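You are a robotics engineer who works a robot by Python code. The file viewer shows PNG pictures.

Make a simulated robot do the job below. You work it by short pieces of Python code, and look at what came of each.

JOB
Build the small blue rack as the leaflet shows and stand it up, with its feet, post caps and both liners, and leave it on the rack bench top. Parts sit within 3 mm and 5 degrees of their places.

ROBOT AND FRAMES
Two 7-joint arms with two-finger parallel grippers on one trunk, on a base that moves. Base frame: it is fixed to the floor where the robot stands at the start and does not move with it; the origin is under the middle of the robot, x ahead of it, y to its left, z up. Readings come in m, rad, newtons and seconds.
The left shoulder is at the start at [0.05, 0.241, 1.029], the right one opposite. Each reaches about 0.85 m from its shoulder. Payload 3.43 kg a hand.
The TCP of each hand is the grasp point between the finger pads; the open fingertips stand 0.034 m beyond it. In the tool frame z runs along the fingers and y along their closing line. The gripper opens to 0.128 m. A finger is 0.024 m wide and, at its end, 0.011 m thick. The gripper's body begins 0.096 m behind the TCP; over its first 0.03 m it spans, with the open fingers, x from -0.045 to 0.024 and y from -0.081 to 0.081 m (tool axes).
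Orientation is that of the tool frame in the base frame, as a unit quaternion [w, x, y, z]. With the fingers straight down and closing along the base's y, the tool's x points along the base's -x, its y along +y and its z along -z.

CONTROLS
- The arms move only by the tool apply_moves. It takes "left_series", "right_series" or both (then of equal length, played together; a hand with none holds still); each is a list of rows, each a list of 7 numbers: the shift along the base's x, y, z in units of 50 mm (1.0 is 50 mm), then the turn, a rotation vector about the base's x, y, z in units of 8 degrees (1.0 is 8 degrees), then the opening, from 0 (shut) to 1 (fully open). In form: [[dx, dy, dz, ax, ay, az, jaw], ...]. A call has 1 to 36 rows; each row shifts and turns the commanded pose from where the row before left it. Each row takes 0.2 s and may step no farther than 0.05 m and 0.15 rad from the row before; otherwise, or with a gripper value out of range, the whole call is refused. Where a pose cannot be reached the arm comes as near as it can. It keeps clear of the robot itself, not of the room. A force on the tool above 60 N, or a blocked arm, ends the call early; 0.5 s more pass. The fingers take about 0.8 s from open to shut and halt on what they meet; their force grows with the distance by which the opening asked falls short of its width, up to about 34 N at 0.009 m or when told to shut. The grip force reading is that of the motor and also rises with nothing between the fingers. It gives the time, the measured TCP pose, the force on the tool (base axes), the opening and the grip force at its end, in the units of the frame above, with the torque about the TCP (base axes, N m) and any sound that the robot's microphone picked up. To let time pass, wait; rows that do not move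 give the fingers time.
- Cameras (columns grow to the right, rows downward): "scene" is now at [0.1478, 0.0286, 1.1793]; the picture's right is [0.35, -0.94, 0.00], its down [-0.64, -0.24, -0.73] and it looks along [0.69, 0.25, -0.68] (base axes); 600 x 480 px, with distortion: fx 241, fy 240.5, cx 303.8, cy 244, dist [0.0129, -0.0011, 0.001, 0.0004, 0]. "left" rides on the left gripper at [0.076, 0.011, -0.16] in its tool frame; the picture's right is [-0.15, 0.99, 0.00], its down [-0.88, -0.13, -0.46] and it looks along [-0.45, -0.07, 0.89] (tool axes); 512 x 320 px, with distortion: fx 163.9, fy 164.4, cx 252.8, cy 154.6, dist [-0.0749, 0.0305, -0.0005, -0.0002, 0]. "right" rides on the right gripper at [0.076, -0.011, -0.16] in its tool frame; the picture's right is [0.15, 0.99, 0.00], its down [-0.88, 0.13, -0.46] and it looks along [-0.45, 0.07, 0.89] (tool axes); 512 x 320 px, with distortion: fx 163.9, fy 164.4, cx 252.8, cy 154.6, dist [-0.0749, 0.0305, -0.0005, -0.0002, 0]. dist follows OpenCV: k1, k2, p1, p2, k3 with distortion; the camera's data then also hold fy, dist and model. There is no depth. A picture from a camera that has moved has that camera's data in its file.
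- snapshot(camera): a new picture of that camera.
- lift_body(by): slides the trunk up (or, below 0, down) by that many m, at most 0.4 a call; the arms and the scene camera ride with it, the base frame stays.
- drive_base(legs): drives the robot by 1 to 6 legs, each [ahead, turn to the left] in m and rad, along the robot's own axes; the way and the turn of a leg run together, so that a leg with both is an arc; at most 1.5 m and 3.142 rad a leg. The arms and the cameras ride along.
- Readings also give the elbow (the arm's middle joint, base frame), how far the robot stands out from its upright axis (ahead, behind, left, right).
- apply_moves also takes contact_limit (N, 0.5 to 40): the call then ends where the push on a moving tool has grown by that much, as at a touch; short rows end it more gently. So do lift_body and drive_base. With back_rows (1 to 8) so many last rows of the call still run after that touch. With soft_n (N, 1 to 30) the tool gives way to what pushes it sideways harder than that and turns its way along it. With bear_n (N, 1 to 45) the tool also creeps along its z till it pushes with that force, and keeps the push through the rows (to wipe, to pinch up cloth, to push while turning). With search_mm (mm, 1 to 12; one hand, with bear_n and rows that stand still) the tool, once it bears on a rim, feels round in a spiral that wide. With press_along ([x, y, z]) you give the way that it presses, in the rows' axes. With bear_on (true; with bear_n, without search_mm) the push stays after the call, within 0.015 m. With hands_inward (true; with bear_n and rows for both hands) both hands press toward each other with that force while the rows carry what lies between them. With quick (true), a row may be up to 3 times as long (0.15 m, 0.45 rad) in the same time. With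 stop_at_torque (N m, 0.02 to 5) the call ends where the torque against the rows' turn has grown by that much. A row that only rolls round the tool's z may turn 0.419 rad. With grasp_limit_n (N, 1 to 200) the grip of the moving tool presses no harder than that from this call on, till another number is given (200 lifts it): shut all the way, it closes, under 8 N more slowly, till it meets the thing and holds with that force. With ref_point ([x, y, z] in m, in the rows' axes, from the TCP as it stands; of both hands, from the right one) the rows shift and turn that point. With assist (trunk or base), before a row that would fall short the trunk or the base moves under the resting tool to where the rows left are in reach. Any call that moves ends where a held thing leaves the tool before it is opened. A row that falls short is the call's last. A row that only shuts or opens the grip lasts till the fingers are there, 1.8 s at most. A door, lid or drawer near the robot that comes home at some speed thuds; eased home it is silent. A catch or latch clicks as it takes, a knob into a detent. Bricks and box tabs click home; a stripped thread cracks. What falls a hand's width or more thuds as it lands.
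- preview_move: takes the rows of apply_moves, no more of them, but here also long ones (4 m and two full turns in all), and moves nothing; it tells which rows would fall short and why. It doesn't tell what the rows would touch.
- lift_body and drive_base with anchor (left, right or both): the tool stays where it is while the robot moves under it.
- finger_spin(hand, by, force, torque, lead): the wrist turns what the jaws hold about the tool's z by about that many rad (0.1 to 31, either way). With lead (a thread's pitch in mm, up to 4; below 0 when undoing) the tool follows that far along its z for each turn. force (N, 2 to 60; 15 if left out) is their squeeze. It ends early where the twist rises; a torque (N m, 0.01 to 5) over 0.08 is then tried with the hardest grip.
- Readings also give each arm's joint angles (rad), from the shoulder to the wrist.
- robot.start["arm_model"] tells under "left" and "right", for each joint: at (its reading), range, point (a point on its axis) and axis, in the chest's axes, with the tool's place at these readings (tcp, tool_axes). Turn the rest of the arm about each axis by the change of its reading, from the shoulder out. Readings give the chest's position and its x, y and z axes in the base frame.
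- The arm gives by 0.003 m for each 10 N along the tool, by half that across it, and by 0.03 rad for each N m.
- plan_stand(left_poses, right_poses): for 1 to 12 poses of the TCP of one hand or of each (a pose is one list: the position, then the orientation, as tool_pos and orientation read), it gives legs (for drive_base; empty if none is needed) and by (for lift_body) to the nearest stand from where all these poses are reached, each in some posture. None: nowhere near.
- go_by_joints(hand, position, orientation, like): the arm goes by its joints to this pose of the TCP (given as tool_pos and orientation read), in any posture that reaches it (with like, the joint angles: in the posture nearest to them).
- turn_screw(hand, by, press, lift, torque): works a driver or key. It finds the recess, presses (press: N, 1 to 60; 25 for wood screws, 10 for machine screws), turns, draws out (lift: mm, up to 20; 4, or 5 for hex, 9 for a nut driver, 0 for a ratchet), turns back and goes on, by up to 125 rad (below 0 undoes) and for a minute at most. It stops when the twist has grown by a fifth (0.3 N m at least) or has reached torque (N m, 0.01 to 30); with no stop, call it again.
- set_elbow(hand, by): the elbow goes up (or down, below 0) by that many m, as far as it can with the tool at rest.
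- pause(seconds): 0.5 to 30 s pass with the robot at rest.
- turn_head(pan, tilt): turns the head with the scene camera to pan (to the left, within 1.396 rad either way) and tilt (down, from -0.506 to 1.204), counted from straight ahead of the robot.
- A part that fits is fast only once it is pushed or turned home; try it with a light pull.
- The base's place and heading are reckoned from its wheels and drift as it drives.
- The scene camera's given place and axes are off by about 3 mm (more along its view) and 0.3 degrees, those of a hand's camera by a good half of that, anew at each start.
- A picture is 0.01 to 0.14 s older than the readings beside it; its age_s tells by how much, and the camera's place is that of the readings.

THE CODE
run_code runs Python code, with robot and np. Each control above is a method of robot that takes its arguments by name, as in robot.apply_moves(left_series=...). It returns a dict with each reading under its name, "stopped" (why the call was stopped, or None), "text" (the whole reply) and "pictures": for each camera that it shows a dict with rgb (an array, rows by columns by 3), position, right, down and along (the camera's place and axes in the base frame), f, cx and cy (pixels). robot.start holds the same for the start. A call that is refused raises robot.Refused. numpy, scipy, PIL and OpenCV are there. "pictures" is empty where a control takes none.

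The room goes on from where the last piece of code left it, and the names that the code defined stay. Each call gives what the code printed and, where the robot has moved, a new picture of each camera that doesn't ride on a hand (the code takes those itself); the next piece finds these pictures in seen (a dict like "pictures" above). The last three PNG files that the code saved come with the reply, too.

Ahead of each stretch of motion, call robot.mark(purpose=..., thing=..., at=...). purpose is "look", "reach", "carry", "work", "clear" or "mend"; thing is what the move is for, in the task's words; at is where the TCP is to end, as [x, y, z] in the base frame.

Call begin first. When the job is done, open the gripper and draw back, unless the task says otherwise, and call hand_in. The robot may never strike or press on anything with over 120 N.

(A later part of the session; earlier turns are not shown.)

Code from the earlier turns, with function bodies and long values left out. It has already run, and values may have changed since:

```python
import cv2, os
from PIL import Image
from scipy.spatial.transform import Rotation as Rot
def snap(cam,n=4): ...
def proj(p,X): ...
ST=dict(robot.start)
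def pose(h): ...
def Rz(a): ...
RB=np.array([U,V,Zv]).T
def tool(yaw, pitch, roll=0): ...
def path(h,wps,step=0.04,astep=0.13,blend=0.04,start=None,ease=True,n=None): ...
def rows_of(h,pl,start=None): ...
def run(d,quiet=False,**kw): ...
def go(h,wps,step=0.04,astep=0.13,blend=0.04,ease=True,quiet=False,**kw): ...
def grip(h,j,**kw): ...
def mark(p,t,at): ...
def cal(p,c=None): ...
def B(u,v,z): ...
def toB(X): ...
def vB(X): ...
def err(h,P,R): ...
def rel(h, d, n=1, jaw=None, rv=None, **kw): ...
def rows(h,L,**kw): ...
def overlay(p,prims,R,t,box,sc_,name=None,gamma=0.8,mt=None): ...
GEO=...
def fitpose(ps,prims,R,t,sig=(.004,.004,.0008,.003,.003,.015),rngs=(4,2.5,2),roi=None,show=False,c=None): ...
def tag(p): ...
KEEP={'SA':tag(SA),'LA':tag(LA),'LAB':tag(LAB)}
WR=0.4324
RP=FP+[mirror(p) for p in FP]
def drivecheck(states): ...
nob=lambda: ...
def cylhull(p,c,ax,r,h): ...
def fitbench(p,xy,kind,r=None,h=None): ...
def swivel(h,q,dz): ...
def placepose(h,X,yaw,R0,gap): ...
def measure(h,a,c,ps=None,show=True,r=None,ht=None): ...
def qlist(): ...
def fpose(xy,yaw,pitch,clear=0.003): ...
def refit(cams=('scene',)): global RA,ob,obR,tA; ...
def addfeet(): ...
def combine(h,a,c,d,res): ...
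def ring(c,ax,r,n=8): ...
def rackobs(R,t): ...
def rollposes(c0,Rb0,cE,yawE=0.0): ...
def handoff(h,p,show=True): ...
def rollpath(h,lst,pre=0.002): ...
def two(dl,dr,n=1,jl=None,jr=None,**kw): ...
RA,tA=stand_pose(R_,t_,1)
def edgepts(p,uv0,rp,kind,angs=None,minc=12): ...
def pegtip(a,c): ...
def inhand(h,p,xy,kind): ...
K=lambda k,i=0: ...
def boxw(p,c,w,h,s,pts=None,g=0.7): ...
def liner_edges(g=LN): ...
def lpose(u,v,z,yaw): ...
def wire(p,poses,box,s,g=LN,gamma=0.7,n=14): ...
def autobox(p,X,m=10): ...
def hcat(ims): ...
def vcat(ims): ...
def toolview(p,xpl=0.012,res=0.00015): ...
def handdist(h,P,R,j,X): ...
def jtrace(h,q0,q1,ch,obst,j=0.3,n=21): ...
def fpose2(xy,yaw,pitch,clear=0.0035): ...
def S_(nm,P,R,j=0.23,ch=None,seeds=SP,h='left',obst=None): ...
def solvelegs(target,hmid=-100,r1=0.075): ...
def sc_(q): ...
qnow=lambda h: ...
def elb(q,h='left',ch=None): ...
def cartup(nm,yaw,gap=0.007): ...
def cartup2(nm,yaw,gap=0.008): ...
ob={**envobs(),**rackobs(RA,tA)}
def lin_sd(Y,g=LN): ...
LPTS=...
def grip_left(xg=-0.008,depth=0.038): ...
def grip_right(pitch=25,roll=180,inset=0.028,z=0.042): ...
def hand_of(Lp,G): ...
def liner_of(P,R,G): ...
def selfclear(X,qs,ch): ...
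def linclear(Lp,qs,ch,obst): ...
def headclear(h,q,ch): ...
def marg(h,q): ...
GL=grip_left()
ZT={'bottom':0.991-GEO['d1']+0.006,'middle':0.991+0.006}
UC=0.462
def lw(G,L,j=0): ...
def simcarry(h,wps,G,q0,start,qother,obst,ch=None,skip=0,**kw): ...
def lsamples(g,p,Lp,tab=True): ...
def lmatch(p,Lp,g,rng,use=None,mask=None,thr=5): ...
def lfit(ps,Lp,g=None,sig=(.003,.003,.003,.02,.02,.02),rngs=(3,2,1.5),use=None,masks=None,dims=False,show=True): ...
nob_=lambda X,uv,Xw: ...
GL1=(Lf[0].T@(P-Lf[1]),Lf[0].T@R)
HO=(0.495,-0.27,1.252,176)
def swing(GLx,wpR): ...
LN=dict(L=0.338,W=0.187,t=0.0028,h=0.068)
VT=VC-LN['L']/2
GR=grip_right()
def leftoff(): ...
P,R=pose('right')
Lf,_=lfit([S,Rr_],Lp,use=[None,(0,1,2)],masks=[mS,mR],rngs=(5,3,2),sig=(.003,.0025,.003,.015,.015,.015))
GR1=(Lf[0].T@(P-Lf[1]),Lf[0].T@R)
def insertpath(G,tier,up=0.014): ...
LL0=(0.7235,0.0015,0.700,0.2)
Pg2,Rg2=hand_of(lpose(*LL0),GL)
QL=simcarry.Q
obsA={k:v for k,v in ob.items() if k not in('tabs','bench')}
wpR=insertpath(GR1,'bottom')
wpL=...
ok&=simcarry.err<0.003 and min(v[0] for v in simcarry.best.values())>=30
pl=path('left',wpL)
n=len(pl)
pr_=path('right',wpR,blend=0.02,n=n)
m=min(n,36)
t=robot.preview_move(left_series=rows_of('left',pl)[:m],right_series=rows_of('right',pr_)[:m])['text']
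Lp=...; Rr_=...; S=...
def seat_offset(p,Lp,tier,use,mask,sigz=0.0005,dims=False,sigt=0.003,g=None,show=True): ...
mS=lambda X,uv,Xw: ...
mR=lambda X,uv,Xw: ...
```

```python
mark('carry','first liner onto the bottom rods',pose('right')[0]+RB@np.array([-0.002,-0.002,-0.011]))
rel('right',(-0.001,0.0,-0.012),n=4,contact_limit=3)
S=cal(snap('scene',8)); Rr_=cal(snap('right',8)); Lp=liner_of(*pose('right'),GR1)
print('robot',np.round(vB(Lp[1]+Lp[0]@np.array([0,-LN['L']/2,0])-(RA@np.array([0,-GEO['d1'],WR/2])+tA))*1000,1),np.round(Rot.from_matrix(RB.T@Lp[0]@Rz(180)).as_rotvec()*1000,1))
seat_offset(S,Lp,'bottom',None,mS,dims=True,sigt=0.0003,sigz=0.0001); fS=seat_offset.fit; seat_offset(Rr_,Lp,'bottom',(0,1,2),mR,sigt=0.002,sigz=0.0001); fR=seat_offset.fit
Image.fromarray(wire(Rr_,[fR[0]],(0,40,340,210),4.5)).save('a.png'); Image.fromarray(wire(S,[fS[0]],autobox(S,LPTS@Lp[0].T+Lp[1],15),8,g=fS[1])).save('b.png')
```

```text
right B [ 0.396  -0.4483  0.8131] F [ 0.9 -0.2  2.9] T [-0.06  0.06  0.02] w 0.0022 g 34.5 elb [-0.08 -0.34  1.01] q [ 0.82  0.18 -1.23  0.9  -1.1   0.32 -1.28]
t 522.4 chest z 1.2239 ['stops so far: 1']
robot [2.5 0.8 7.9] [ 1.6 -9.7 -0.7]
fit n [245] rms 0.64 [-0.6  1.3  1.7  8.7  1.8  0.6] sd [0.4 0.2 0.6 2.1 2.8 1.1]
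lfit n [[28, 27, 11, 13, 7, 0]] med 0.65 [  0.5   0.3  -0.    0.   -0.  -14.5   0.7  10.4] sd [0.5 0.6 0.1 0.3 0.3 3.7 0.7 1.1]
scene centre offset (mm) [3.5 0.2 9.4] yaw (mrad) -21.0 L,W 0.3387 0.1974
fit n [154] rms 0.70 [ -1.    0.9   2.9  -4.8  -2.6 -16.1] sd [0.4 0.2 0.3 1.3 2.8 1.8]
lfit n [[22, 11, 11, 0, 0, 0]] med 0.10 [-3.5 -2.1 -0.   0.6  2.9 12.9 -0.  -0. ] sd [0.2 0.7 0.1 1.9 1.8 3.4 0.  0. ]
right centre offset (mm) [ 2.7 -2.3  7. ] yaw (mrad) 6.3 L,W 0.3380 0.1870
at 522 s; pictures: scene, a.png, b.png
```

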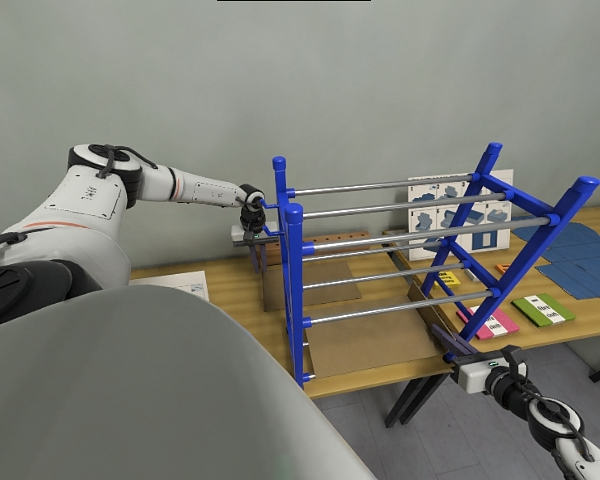

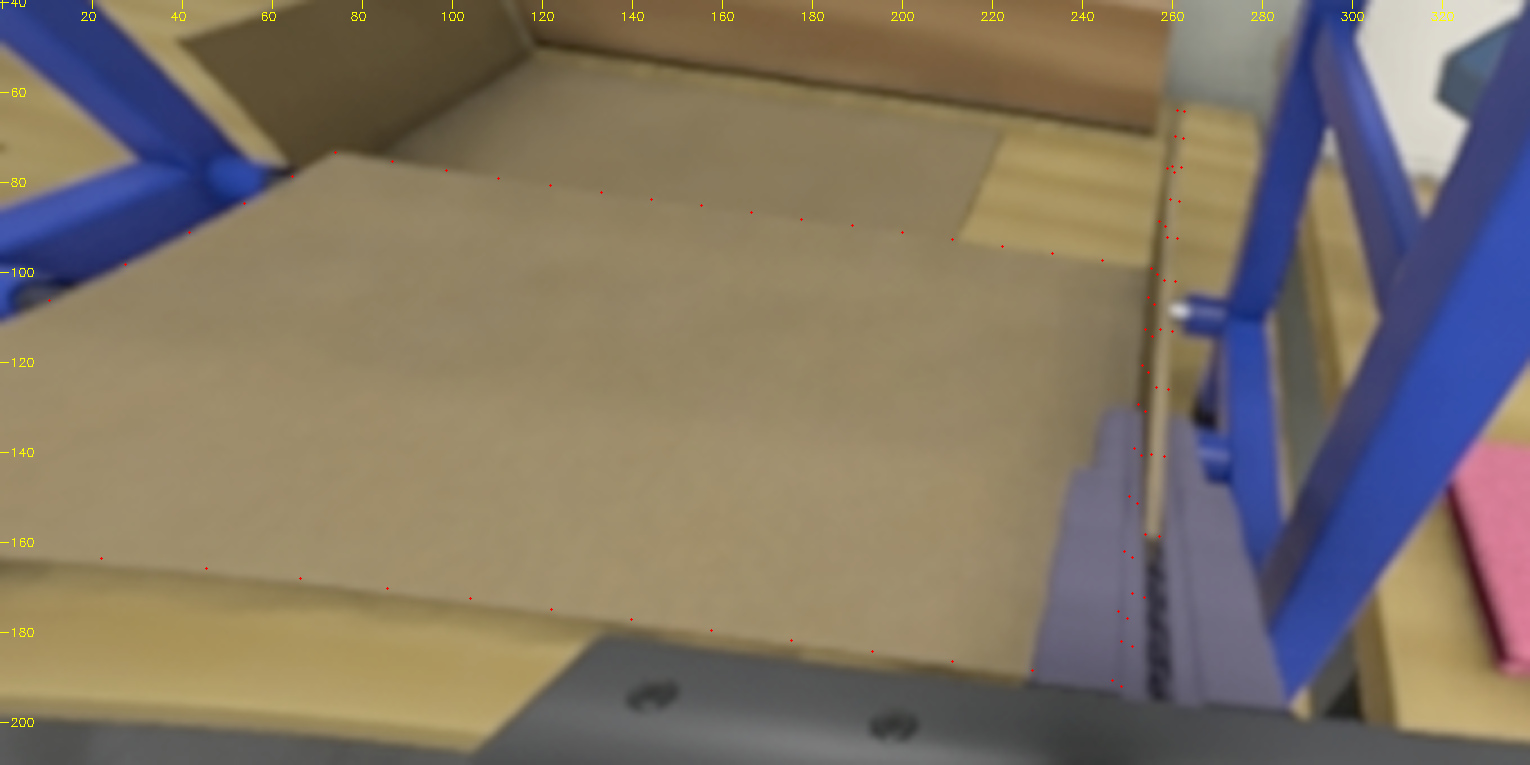

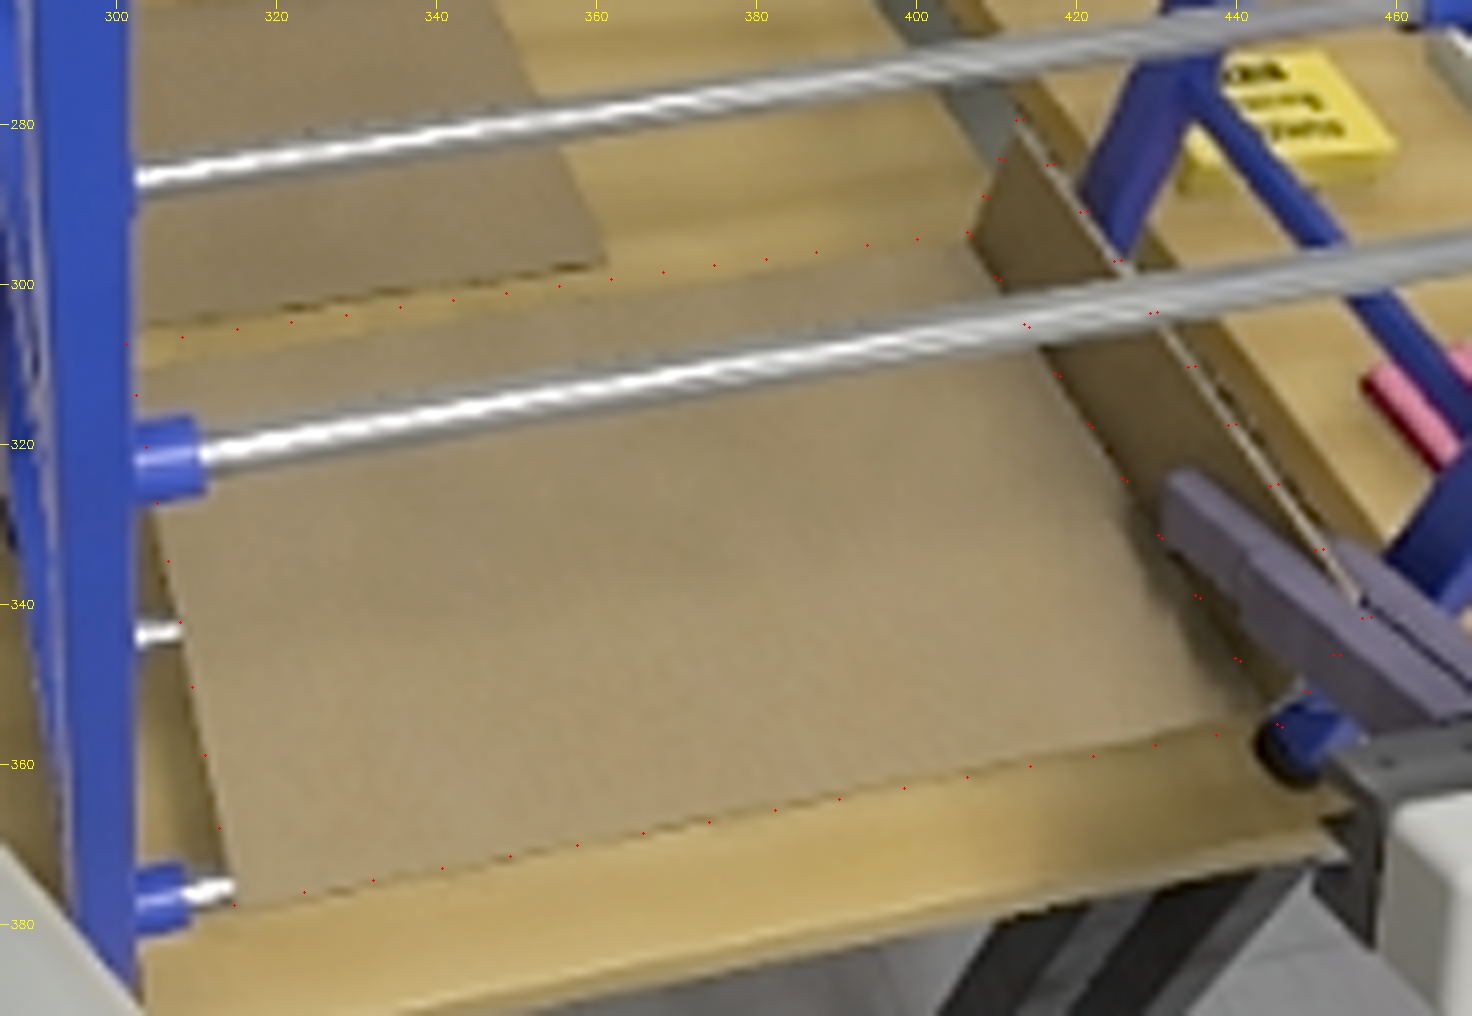

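```python
ROD_R=0.006
def ideal(Rr,tr,tier,g=None):
    g=g or LN; bz={'bottom':-GEO['d1'],'middle':0.0}[tier]; up=Rr[:,1]; ly=-Rr[:,2]; Rl=np.array([np.cross(ly,up),ly,up]).T
    return Rl,Rr@np.array([0,bz+ROD_R,WR/2-g['L']/2])+tr
def localrack(p,tier):
    bz={'bottom':-GEO['d1'],'middle':0.0}[tier]; c=RA@np.array([0,bz,WR/2])+tA
    return fitpose(p,RP,RA,tA,sig=(.003,.003,.002,.004,.004,.008),rngs=(3,2,1.5),c=c,show=True,roi=lambda X,uv:abs(X[:,1]-bz)<0.13)
def corners(p,tier,Rr,tr,which,half=13,s=18):
    Li=ideal(Rr,tr,tier); w=LN['W']/2; C={'FL':(w-.01,-LN['L']-.008,0),'ML':(0,-LN['L']-.008,0),'RL':(-w+.01,-LN['L']-.008,0),'FR':(w-.01,0.005,0),'RR':(-w+.01,0.005,0),'FM':(w,-.17,0),'RM':(-w,-.12,0)}; ims=[]
    for k in which:
        u,v=proj(p,Li[1]+Li[0]@np.array(C[k]))[0]; x0,y0=max(0,int(u)-half),max(0,int(v)-half); im=overlay(p,RP,Rr,tr,(x0,y0,x0+2*half,y0+2*half),s,gamma=0.8)
        E=list(liner_edges())+[np.array([(w,0,0),(w,-LN['L'],0)])]
        for a,b in E:
            for uu,vv in proj(p,(a+np.linspace(0,1,int(np.linalg.norm(b-a)/0.002)+2)[:,None]*(b-a))@Li[0].T+Li[1]):
                if abs(uu)<3000: cv2.circle(im,(int(round((uu-x0+.5)*s-.5)),int(round((vv-y0+.5)*s-.5))),1,(0,255,0),-1)
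        sc=np.linalg.norm(proj(p,Li[1]+Li[0]@(np.array(C[k])+[.001,0,0]))-[u,v]),np.linalg.norm(proj(p,Li[1]+Li[0]@(np.array(C[k])+[0,.001,0]))-[u,v])
        cv2.putText(im,'%s %s mm/px u %.1f v %.1f'%(p['cam'],k,1/sc[0],1/sc[1]),(5,im.shape[0]-8),0,.55,(255,255,255),1); ims.append(im)
    return ims
rS=localrack(S,'bottom'); rR=localrack(Rr_,'bottom')
Image.fromarray(vcat([hcat(corners(S,'bottom',*rS,('FL','ML','FM'))),hcat(corners(S,'bottom',*rS,('RM','RR','FR')))])).save('a.png')
Image.fromarray(hcat(corners(Rr_,'bottom',*rR,('RL','RR','FM'),half=20,s=13))).save('b.png')
```

```text
fit n [201] rms 0.71 [-0.4  1.4  1.8  8.2 -2.  -0.2] sd [0.4 0.2 0.6 3.2 3.8 1.4]
fit n [137] rms 0.74 [ -1.2   1.    3.   -6.1  -1.1 -16.7] sd [0.4 0.3 0.4 1.7 3.  2.2]
at 522 s; pictures: a.png, b.png
```

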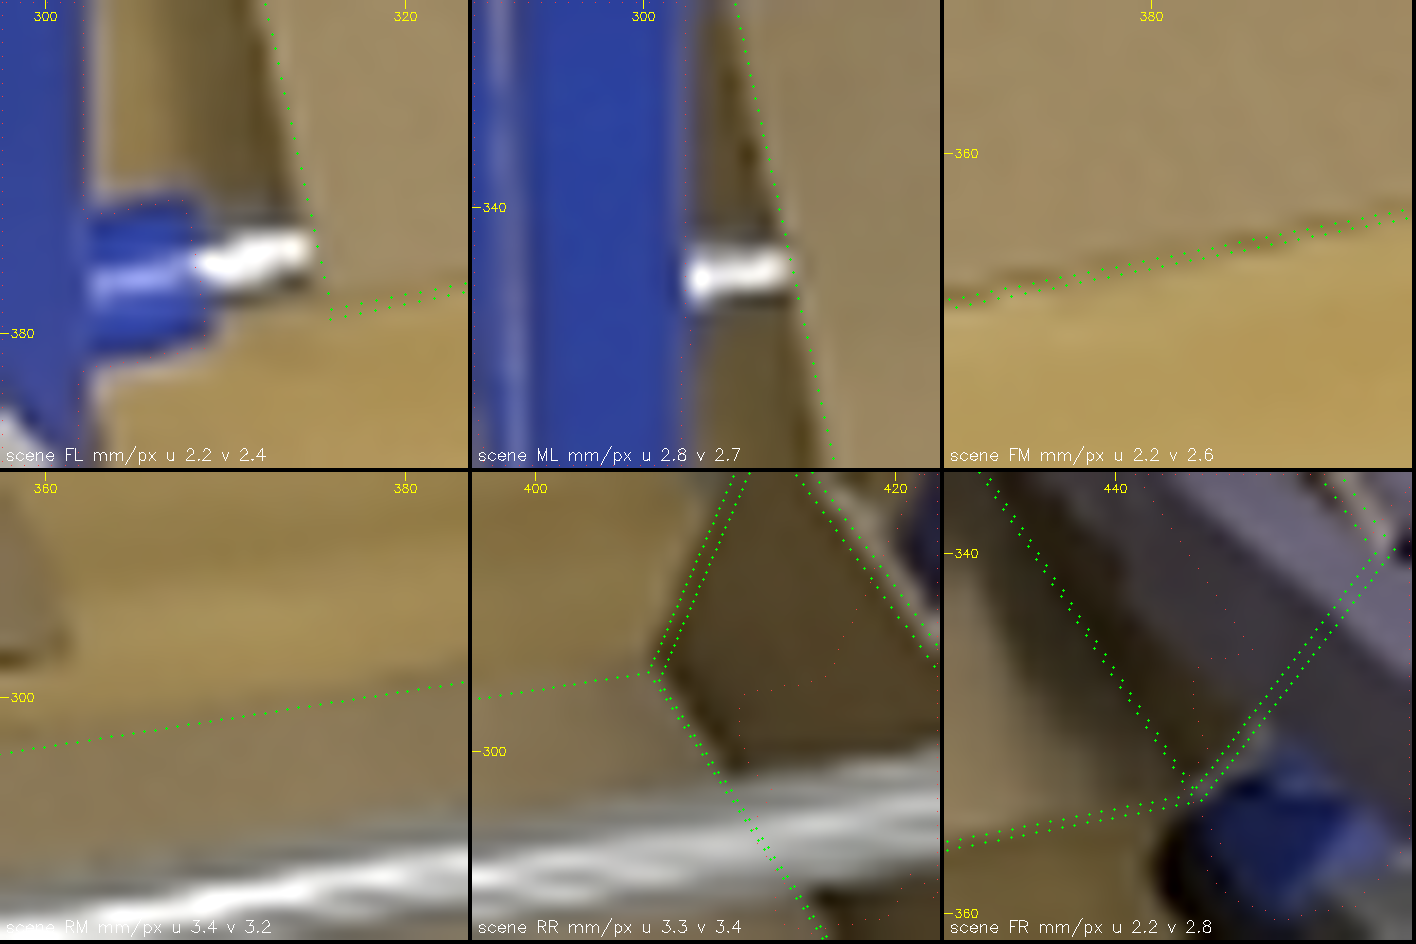

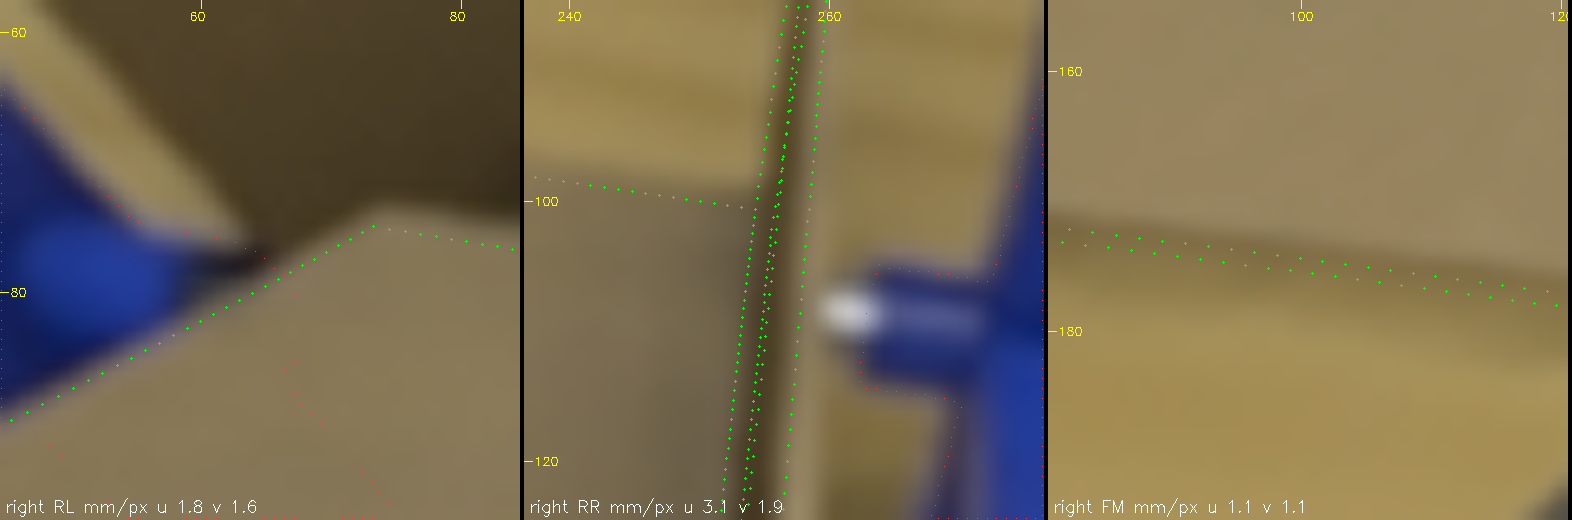

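```python
rel('right',(-0.002,0.0002,0.0002),n=2,rv=(-0.001,0.007,0.003))
def report(tier,G=None):
    global S,Rr_,rS,rR
    S=cal(snap('scene',8)); Rr_=cal(snap('right',8))
    if G is not None:
        Lp=liner_of(*pose('right'),G); bz={'bottom':-GEO['d1'],'middle':0.0}[tier]
        print('robot',np.round(vB(Lp[1]+Lp[0]@np.array([0,-LN['L']/2,0])-(RA@np.array([0,bz,WR/2])+tA))*1000,1),np.round(Rot.from_matrix(RB.T@Lp[0]@Rz(180)).as_rotvec()*1000,1))
    rS=localrack(S,tier); rR=localrack(Rr_,tier)
    Image.fromarray(vcat([hcat(corners(S,tier,*rS,('FL','ML','FM'))),hcat(corners(S,tier,*rS,('RM','RR','FR')))])).save('a.png')
    Image.fromarray(hcat(corners(Rr_,tier,*rR,('RL','RR','FM'),half=20,s=13))).save('b.png')
report('bottom',GR1)
```

```text
right B [ 0.3931 -0.4476  0.8126] F [ 0.1 -1.   1.8] T [-0.15 -0.06  0.02] w 0.0022 g 34.1 elb [-0.08 -0.35  1.02] q [ 0.83  0.2  -1.26  0.92 -1.11  0.31 -1.24]
t 523.1 chest z 1.2238 ['stops so far: 1']
robot [-0.6  1.4  6.8] [ 1.1 -2.3 -1.8]
fit n [206] rms 0.68 [-0.7  1.3  1.6  8.3  1.  -1. ] sd [0.4 0.2 0.6 3.2 3.4 1.4]
fit n [138] rms 0.74 [ -1.2   0.9   2.2  -6.7  -1.  -17.3] sd [0.4 0.2 0.3 1.7 2.9 2.2]
at 523 s; pictures: scene, a.png, b.png
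```

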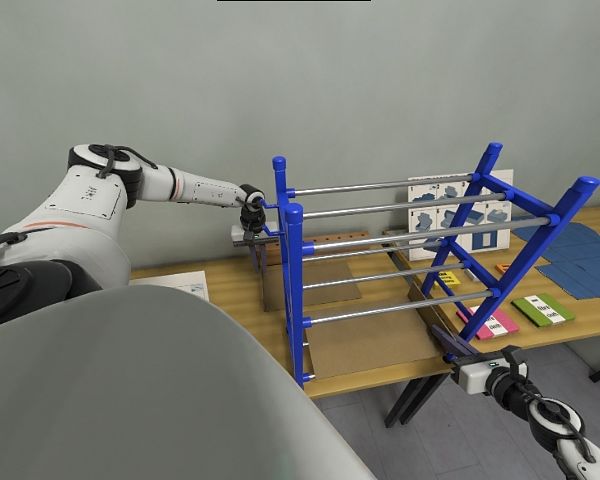

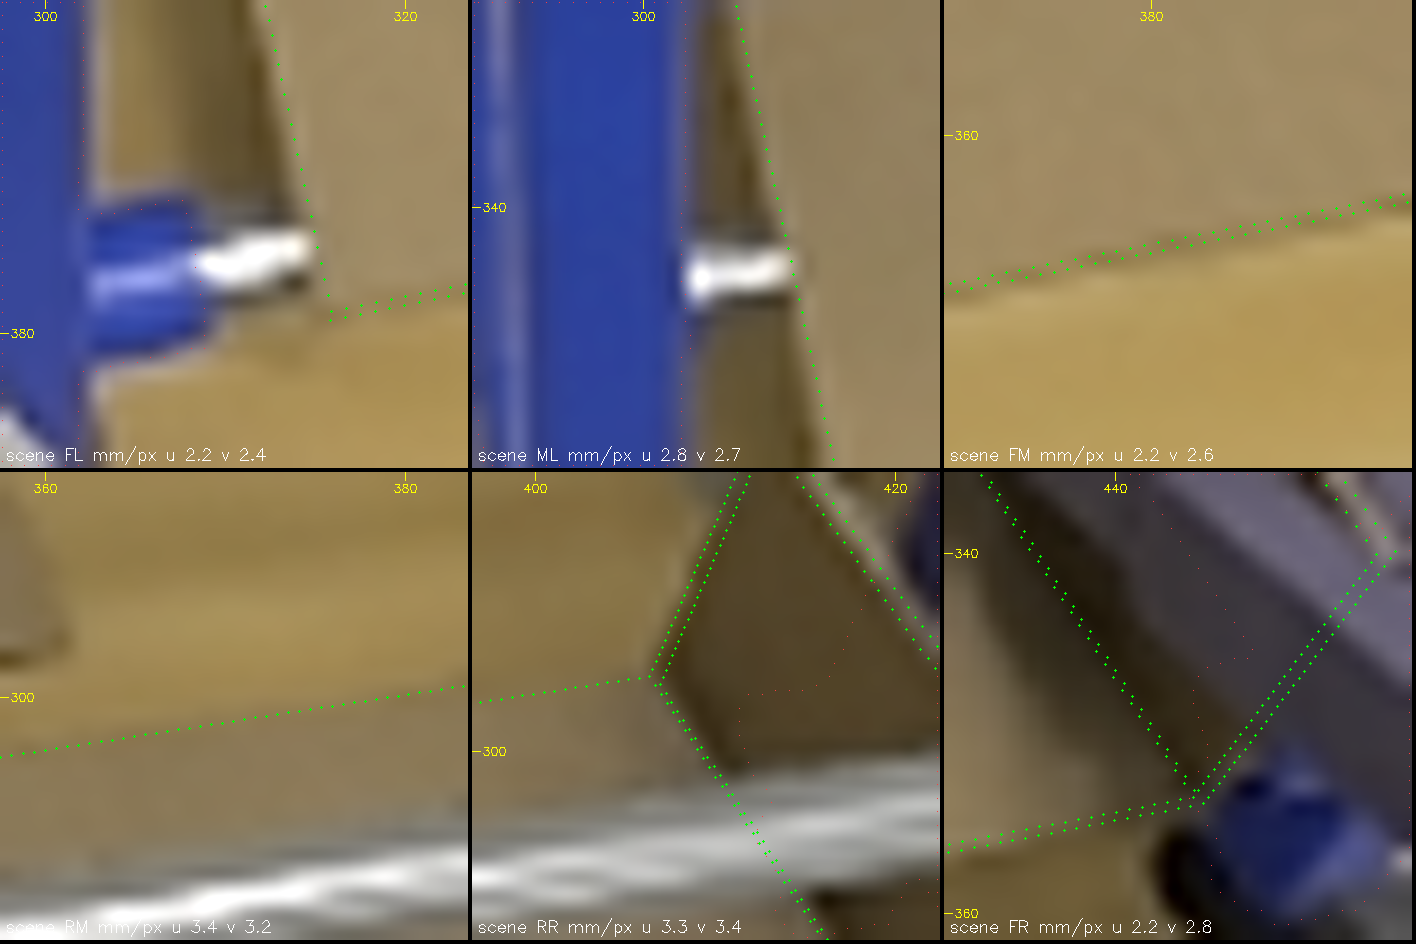

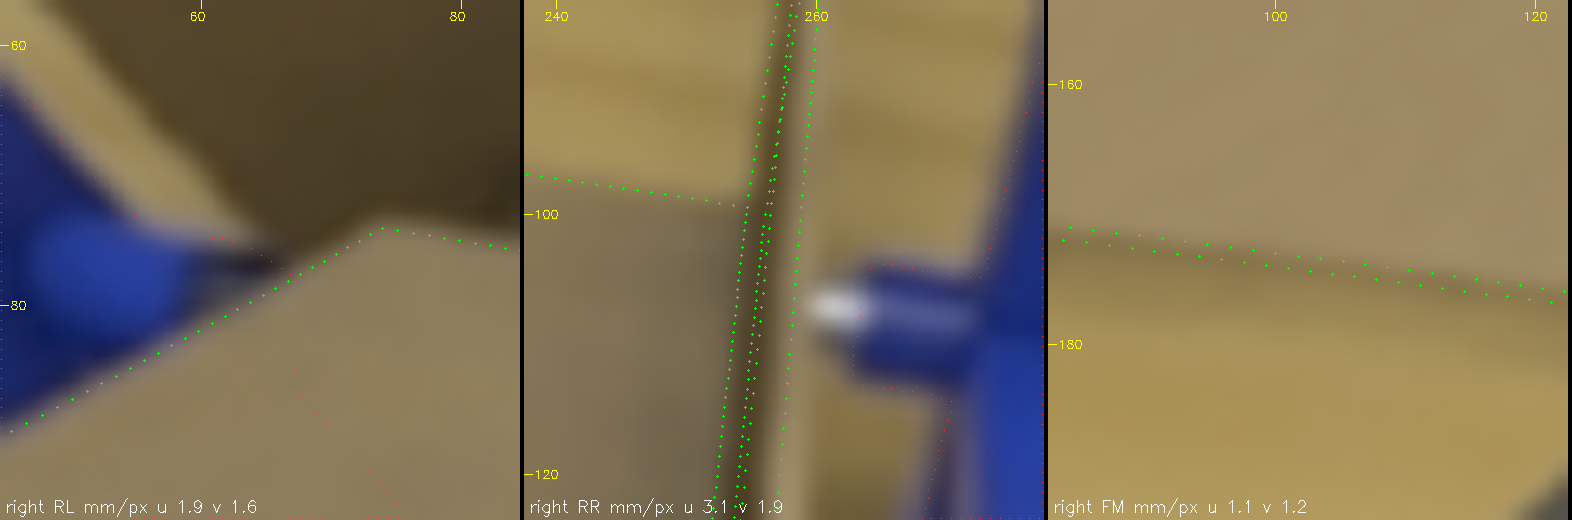

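```python
P,R=pose('right'); Pb=P+RB@np.array([-0.075,0,0.02])
mark('clear','first liner',Pb)
rows('right',[(0,0,0,0.07),(0,0,0,0.14)])
rel('right',(-0.075,0,0.02),n=8)
report('bottom')
L=cal(snap('left',6)); Image.fromarray(wire(L,[lpose(*LL0)],(60,30,340,210),5)).save('c.png')
```

```text
right B [ 0.3928 -0.4474  0.8122] F [-0.  -0.4  0.8] T [0.01 0.01 0.  ] w 0.0176 g 0.0 elb [-0.08 -0.35  1.02] q [ 0.83  0.2  -1.26  0.92 -1.11  0.31 -1.24]
t 524.3 chest z 1.2238 ['stops so far: 1']
right B [ 0.3206 -0.4481  0.8348] F [-0.3  0.5  0.5] T [-0.01  0.01  0.  ] w 0.0176 g 0.0 elb [-0.17 -0.38  1.04] q [ 0.86  0.49 -1.4   1.3  -1.16  0.2  -1.03]
t 526.3 chest z 1.2238 ['stops so far: 1']
fit n [202] rms 0.69 [-1.1  1.4  1.6  9.2  5.  -1.2] sd [0.4 0.2 0.6 3.3 5.1 1.4]
fit n [178] rms 0.61 [ 2.2 -0.9  1.2 -1.8 -1.8 -6.6] sd [0.5 0.2 0.3 1.7 2.7 2.5]
at 526 s; pictures: scene, a.png, b.png, c.png
```

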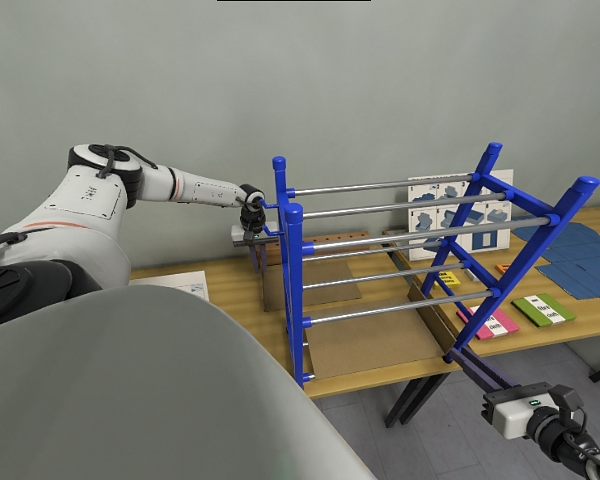

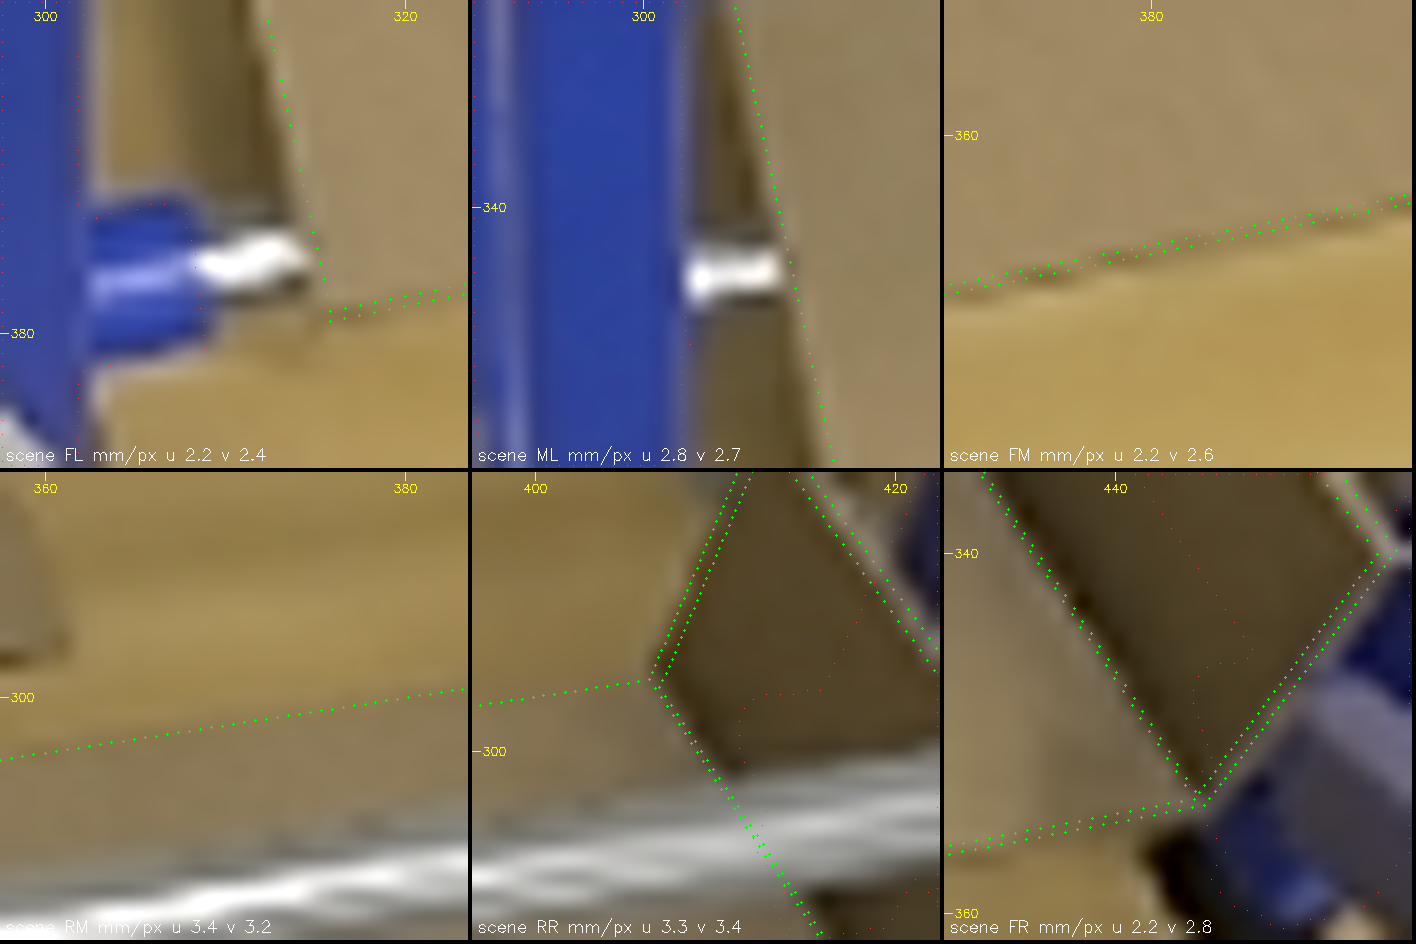

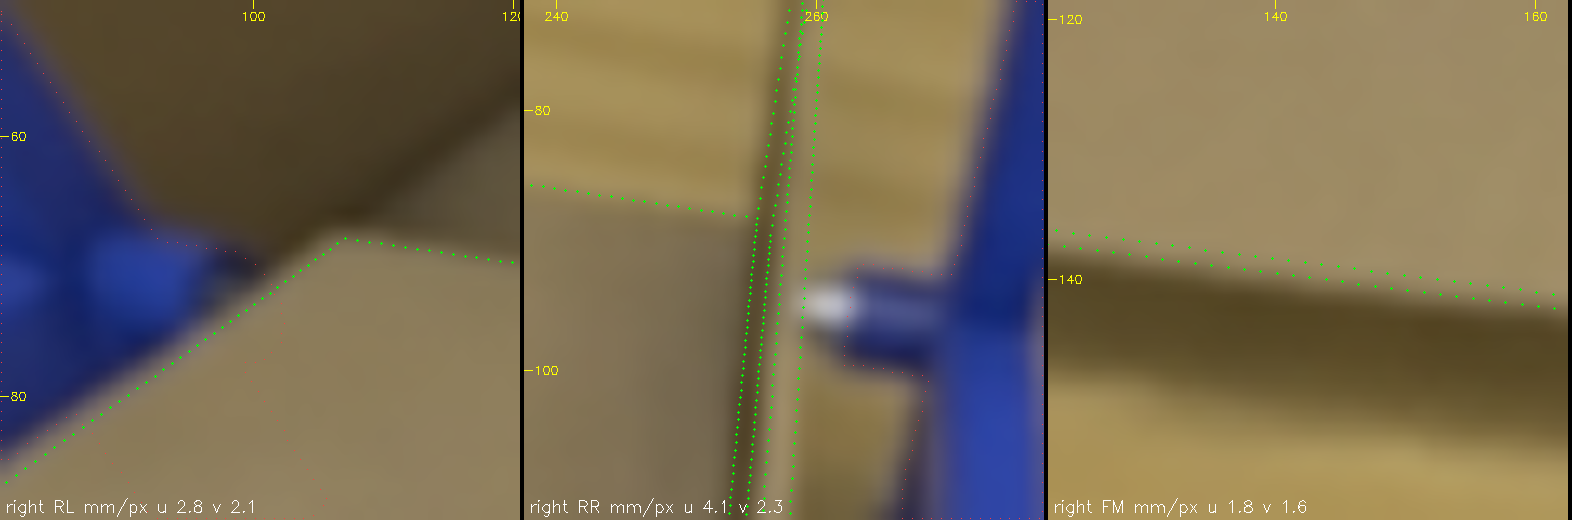

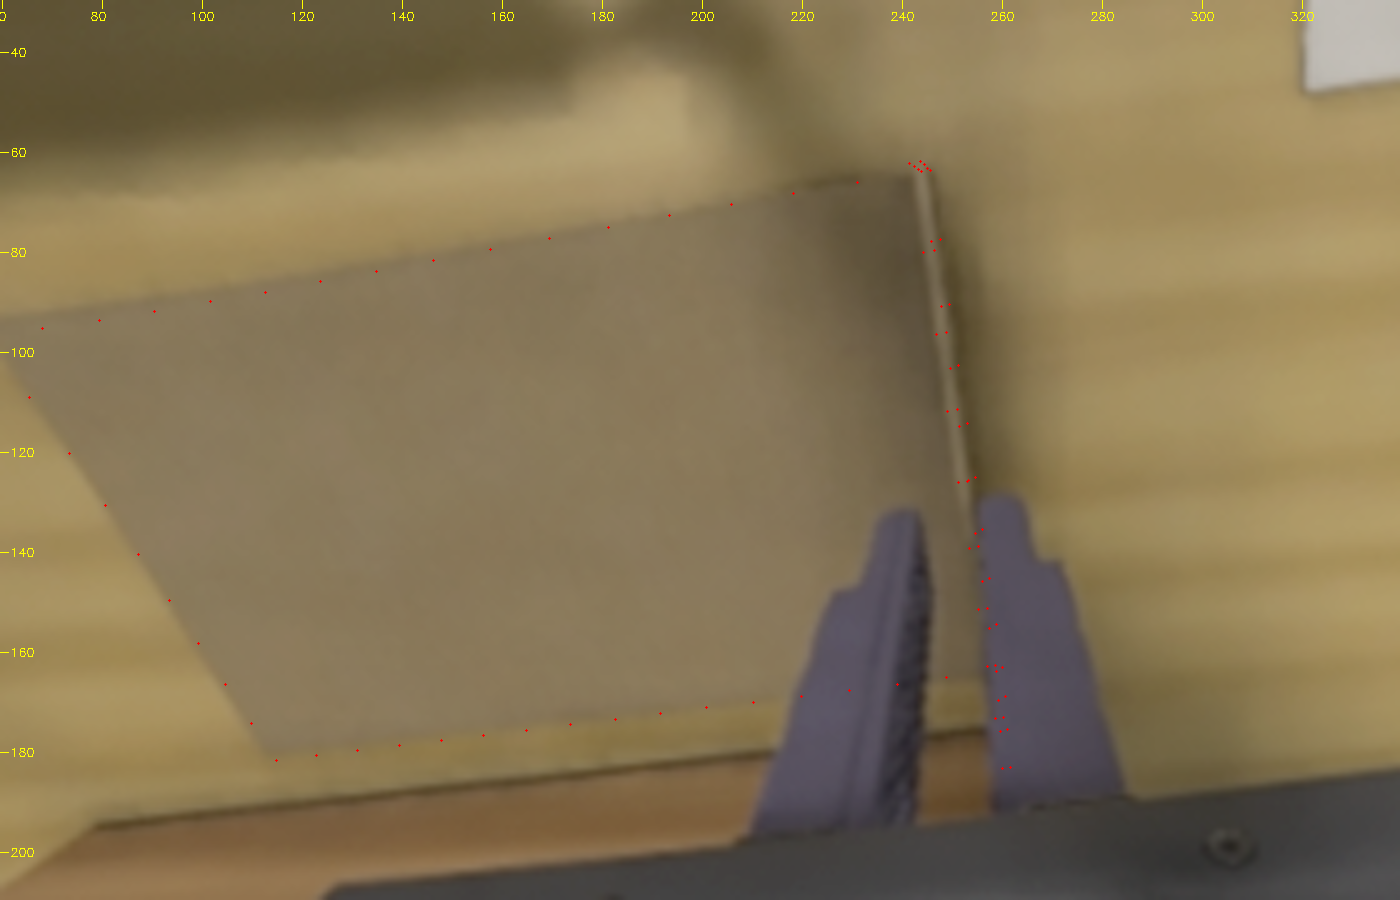

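```python
KEEP['b_done']=[tag(S),tag(Rr_)]
LL0=(0.7225,0.0015,0.700,0.0); Pg2,Rg2=hand_of(lpose(*LL0),GL)
mark('reach','second liner by its tab',Pg2)
go('left',[(Pg2+RB@np.array([0.001,-0.001,0]),Rg2,0.13)],step=0.015,contact_limit=6); print(err('left',Pg2,Rg2))
e=err('left',Pg2,Rg2)[0]
if abs(e[1])<4 and abs(e[2])<5:
    grip('left',0.0)
    P,R=pose('left'); Lq=lpose(*LL0); GL2=(Lq[0].T@(P-Lq[1]),Lq[0].T@R); GL2[0][1]=-LN['t']/2; print(np.round(GL2[0]*1000,1))
    wpC=lw(GL2,[(0.7225,-0.002,0.79,0),(0.705,-0.04,0.95,0),(0.695,-0.04,1.19,0)])
    q2,p2=simcarry('left',wpC,GL2,qnow('left'),(P,R),qnow('right'),obsA,skip=1,blend=0.025); ok=simcarry.err<0.003 and min(v[0] for v in simcarry.best.values())>=20
    if ok and ST['left_finger_force']>25 and ST['left_gripper_width']>0.001:
        mark('carry','second liner over the rack',hand_of(lpose(*HO),GL2)[0])
        go('left',wpC,blend=0.025)
        L=cal(snap('left',6)); S=cal(snap('scene',6)); Lp=liner_of(*pose('left'),GL2)
        Image.fromarray(wire(L,[Lp],(0,0,320,220),4.5)).save('a.png'); Image.fromarray(wire(S,[Lp],autobox(S,LPTS@Lp[0].T+Lp[1],14),7)).save('b.png')
```

```text
left B [ 0.7161 -0.0012  0.7657] F [ 0.4 -0.7 -0.8] T [ 0.01  0.01 -0.03] w 0.017 g 0.0 elb [0.56 0.17 1.19] q [ 1.39  1.23 -2.14  1.17 -1.29  0.86 -2.25]
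t 529.6 chest z 1.2238 ['stops so far: 1']
(array([ 1.6, -1.3,  1.7]), array([-6.2, -1. ,  6.5]))
left B [ 0.716  -0.0011  0.7659] F [-0.1 -0.1  0.5] T [ 0.07  0.04 -0.03] w 0.0019 g 33.2 elb [0.56 0.17 1.19] q [ 1.39  1.23 -2.14  1.17 -1.29  0.87 -2.25]
t 530.4 chest z 1.2238 ['stops so far: 1']
[-6.5 -1.4 65.9]
left rows 15 err 0.0001 marg 0.01 dq 0.30 q [ 2.61  1.06 -2.26  1.11 -1.27  2.   -2.15] elb [0.52 0.17 1.36] {'arm:rackframes:cam': (48, 6), 'stand': (26, 1), 'caps': (53, 14), 'rackrods': (52, 13), 'rackframes': (48, 14), 'arm:caps:cam': (41, 8)}
left B [ 0.6868 -0.0379  1.2608] F [ 0.2  0.  -1.1] T [0.09 0.01 0.01] w 0.0019 g 34.4 elb [0.52 0.17 1.36] q [ 2.61  1.06 -2.25  1.11 -1.27  2.01 -2.15]
t 534.0 chest z 1.2281 ['stops so far: 1']
at 534 s; pictures: scene, a.png, b.png
```

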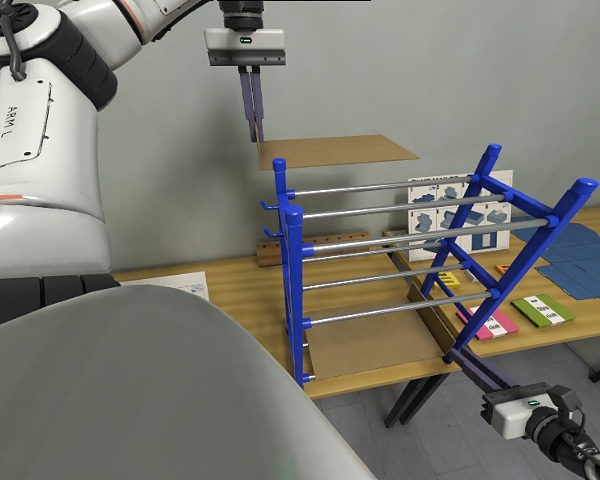

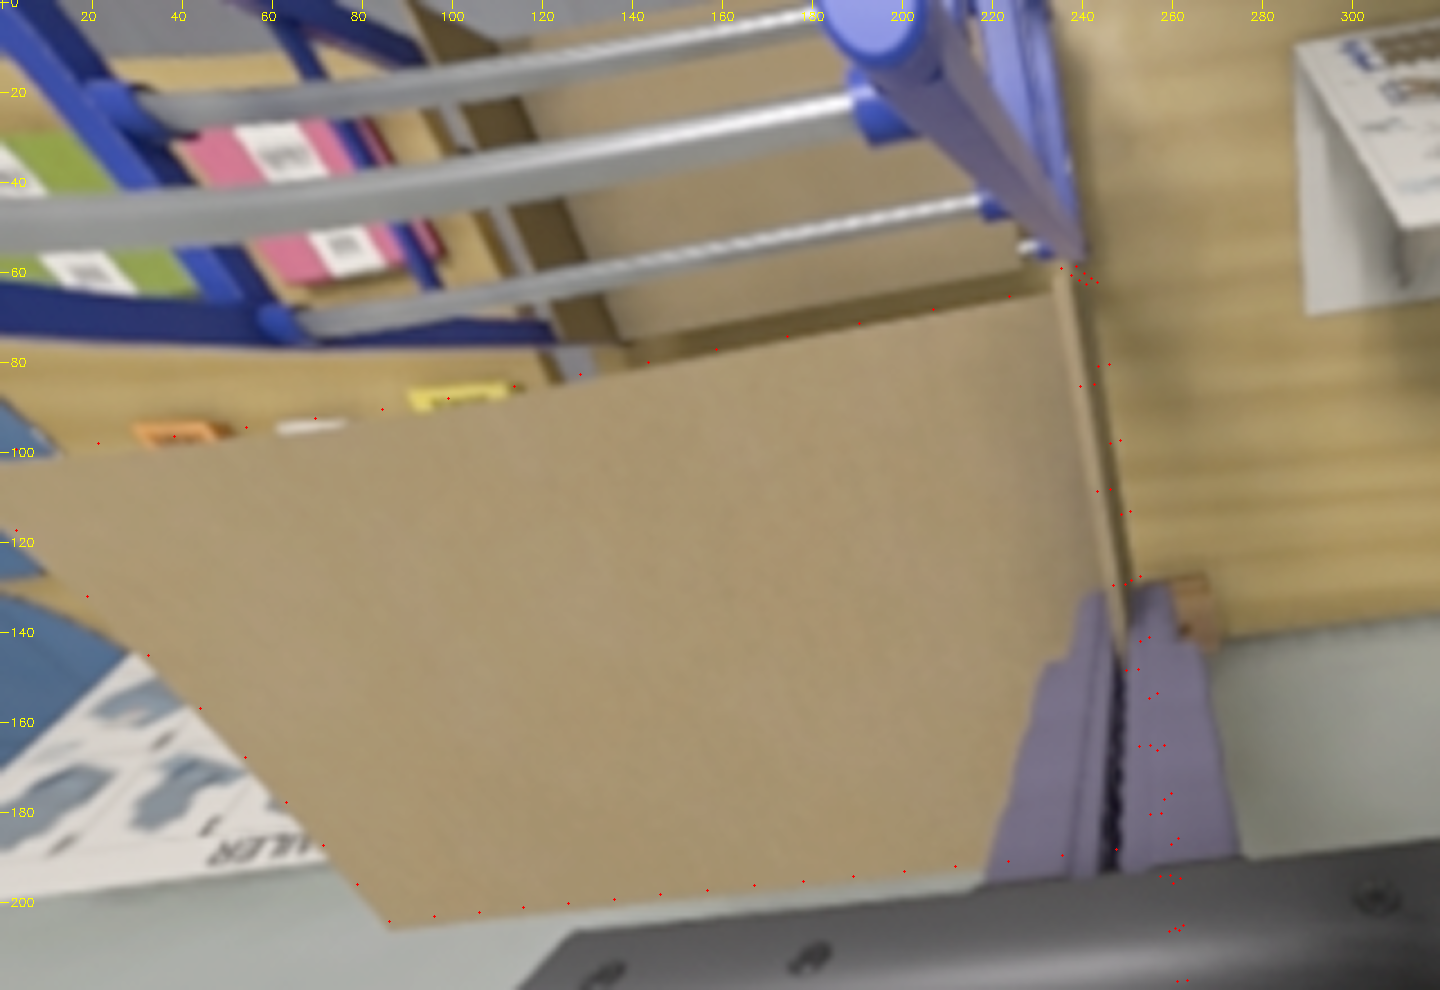

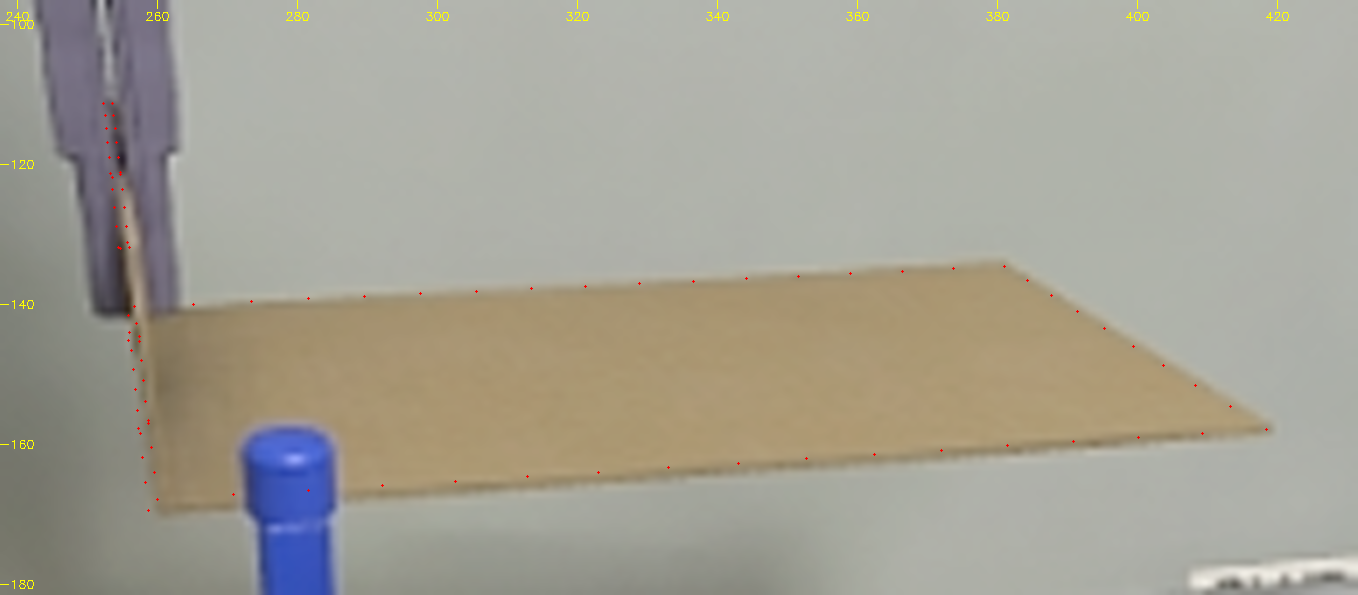

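```python
P,R=pose('left'); Lp=liner_of(P,R,(GL2[0],GL1[1]))
Lf,_=lfit([L,S],Lp,use=[(0,1,2),(0,1,2)],masks=[nob_,None],sig=(.003,.0005,.002,.005,.005,.008))
GL2=(Lf[0].T@(P-Lf[1]),Lf[0].T@R); print(np.round(GL2[0]*1000,1),np.round(Rot.from_matrix(GL2[1]@GL1[1].T).as_rotvec()*1000,1))
GRpre=grip_right(inset=-0.062); Ppre,Rpre=hand_of(lpose(*HO),GRpre); Pr,Rr0=pose('right')
wpR=[(B(0.285,-0.44,0.93),Rr0,0.2),(B(0.29,-0.36,1.22),Rpre,0.2),(B(0.31,-0.29,1.29),Rpre,0.2),(Ppre,Rpre,0.2)]
mark('carry','second liner over the rack',hand_of(lpose(*HO),GL2)[0])
if swing(GL2,wpR):
    S=cal(snap('scene',5)); Rr_=cal(snap('right',5)); Lp=liner_of(*pose('left'),GL2); print(np.round(toB(Lp[1]),4),err('right',Ppre,Rpre))
    Image.fromarray(wire(Rr_,[Lp],(60,0,400,220),4.2)).save('a.png')
else: print(np.round(simcarry.Q[::2],2))
```

```text
lfit n [[26, 5, 14, 0, 0, 0], [27, 30, 18, 0, 0, 0]] med 0.10 [ 0.6 -1.7 -1.5 -1.9 -1.6  2.6  0.   0. ] sd [0.1 0.5 0.1 1.4 1.3 1.1 0.  0. ]
[-6.5  0.2 67.7] [ 1.9  1.6 -2.6]
left rows 28 err 0.0002 marg 0.00 dq 0.24 q [ 2.54  0.28 -2.56  0.88 -0.54  1.81  1.2 ] elb [0.41 0.   1.47] {'wall': (58, 12), 'caps': (20, 27), 'rackrods': (62, 0), 'rackframes': (19, 26), 'arm:caps:fing': (60, 4)}
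right rows 16 err 0.0001 marg 0.09 dq 0.27 q [ 2.88  0.15 -2.3   2.03 -0.07 -0.07 -0.26] elb [-0.14 -0.22  1.52] {'HEAD': (48, 15), 'arm:rackframes:fing': (27, 0), 'arm:rackrods:fing': (47, 9)}
every row is in reach
left B [ 0.4998 -0.274   1.314 ] F [ 0.3 -0.1 -0.1] T [-0.08  0.02  0.01] w 0.0019 g 34.7 elb [0.43 0.   1.45] q [ 2.46  0.36 -2.3   0.88 -0.75  1.87  1.29]
right B [ 0.3373 -0.2574  1.2923] F [ 0.1 -0.7  0.1] T [-0.03  0.02  0.  ] w 0.0259 g 0.1 elb [-0.15 -0.22  1.52] q [ 2.88  0.16 -2.29  2.04 -0.07 -0.06 -0.27]
t 540.2 chest z 1.2254 ['stops so far: 1']
[ 0.4933 -0.273   1.2463] (array([-2.6,  0.3, -1.7]), array([4.4, 4.1, 6.8]))
at 540 s; pictures: scene, a.png
```

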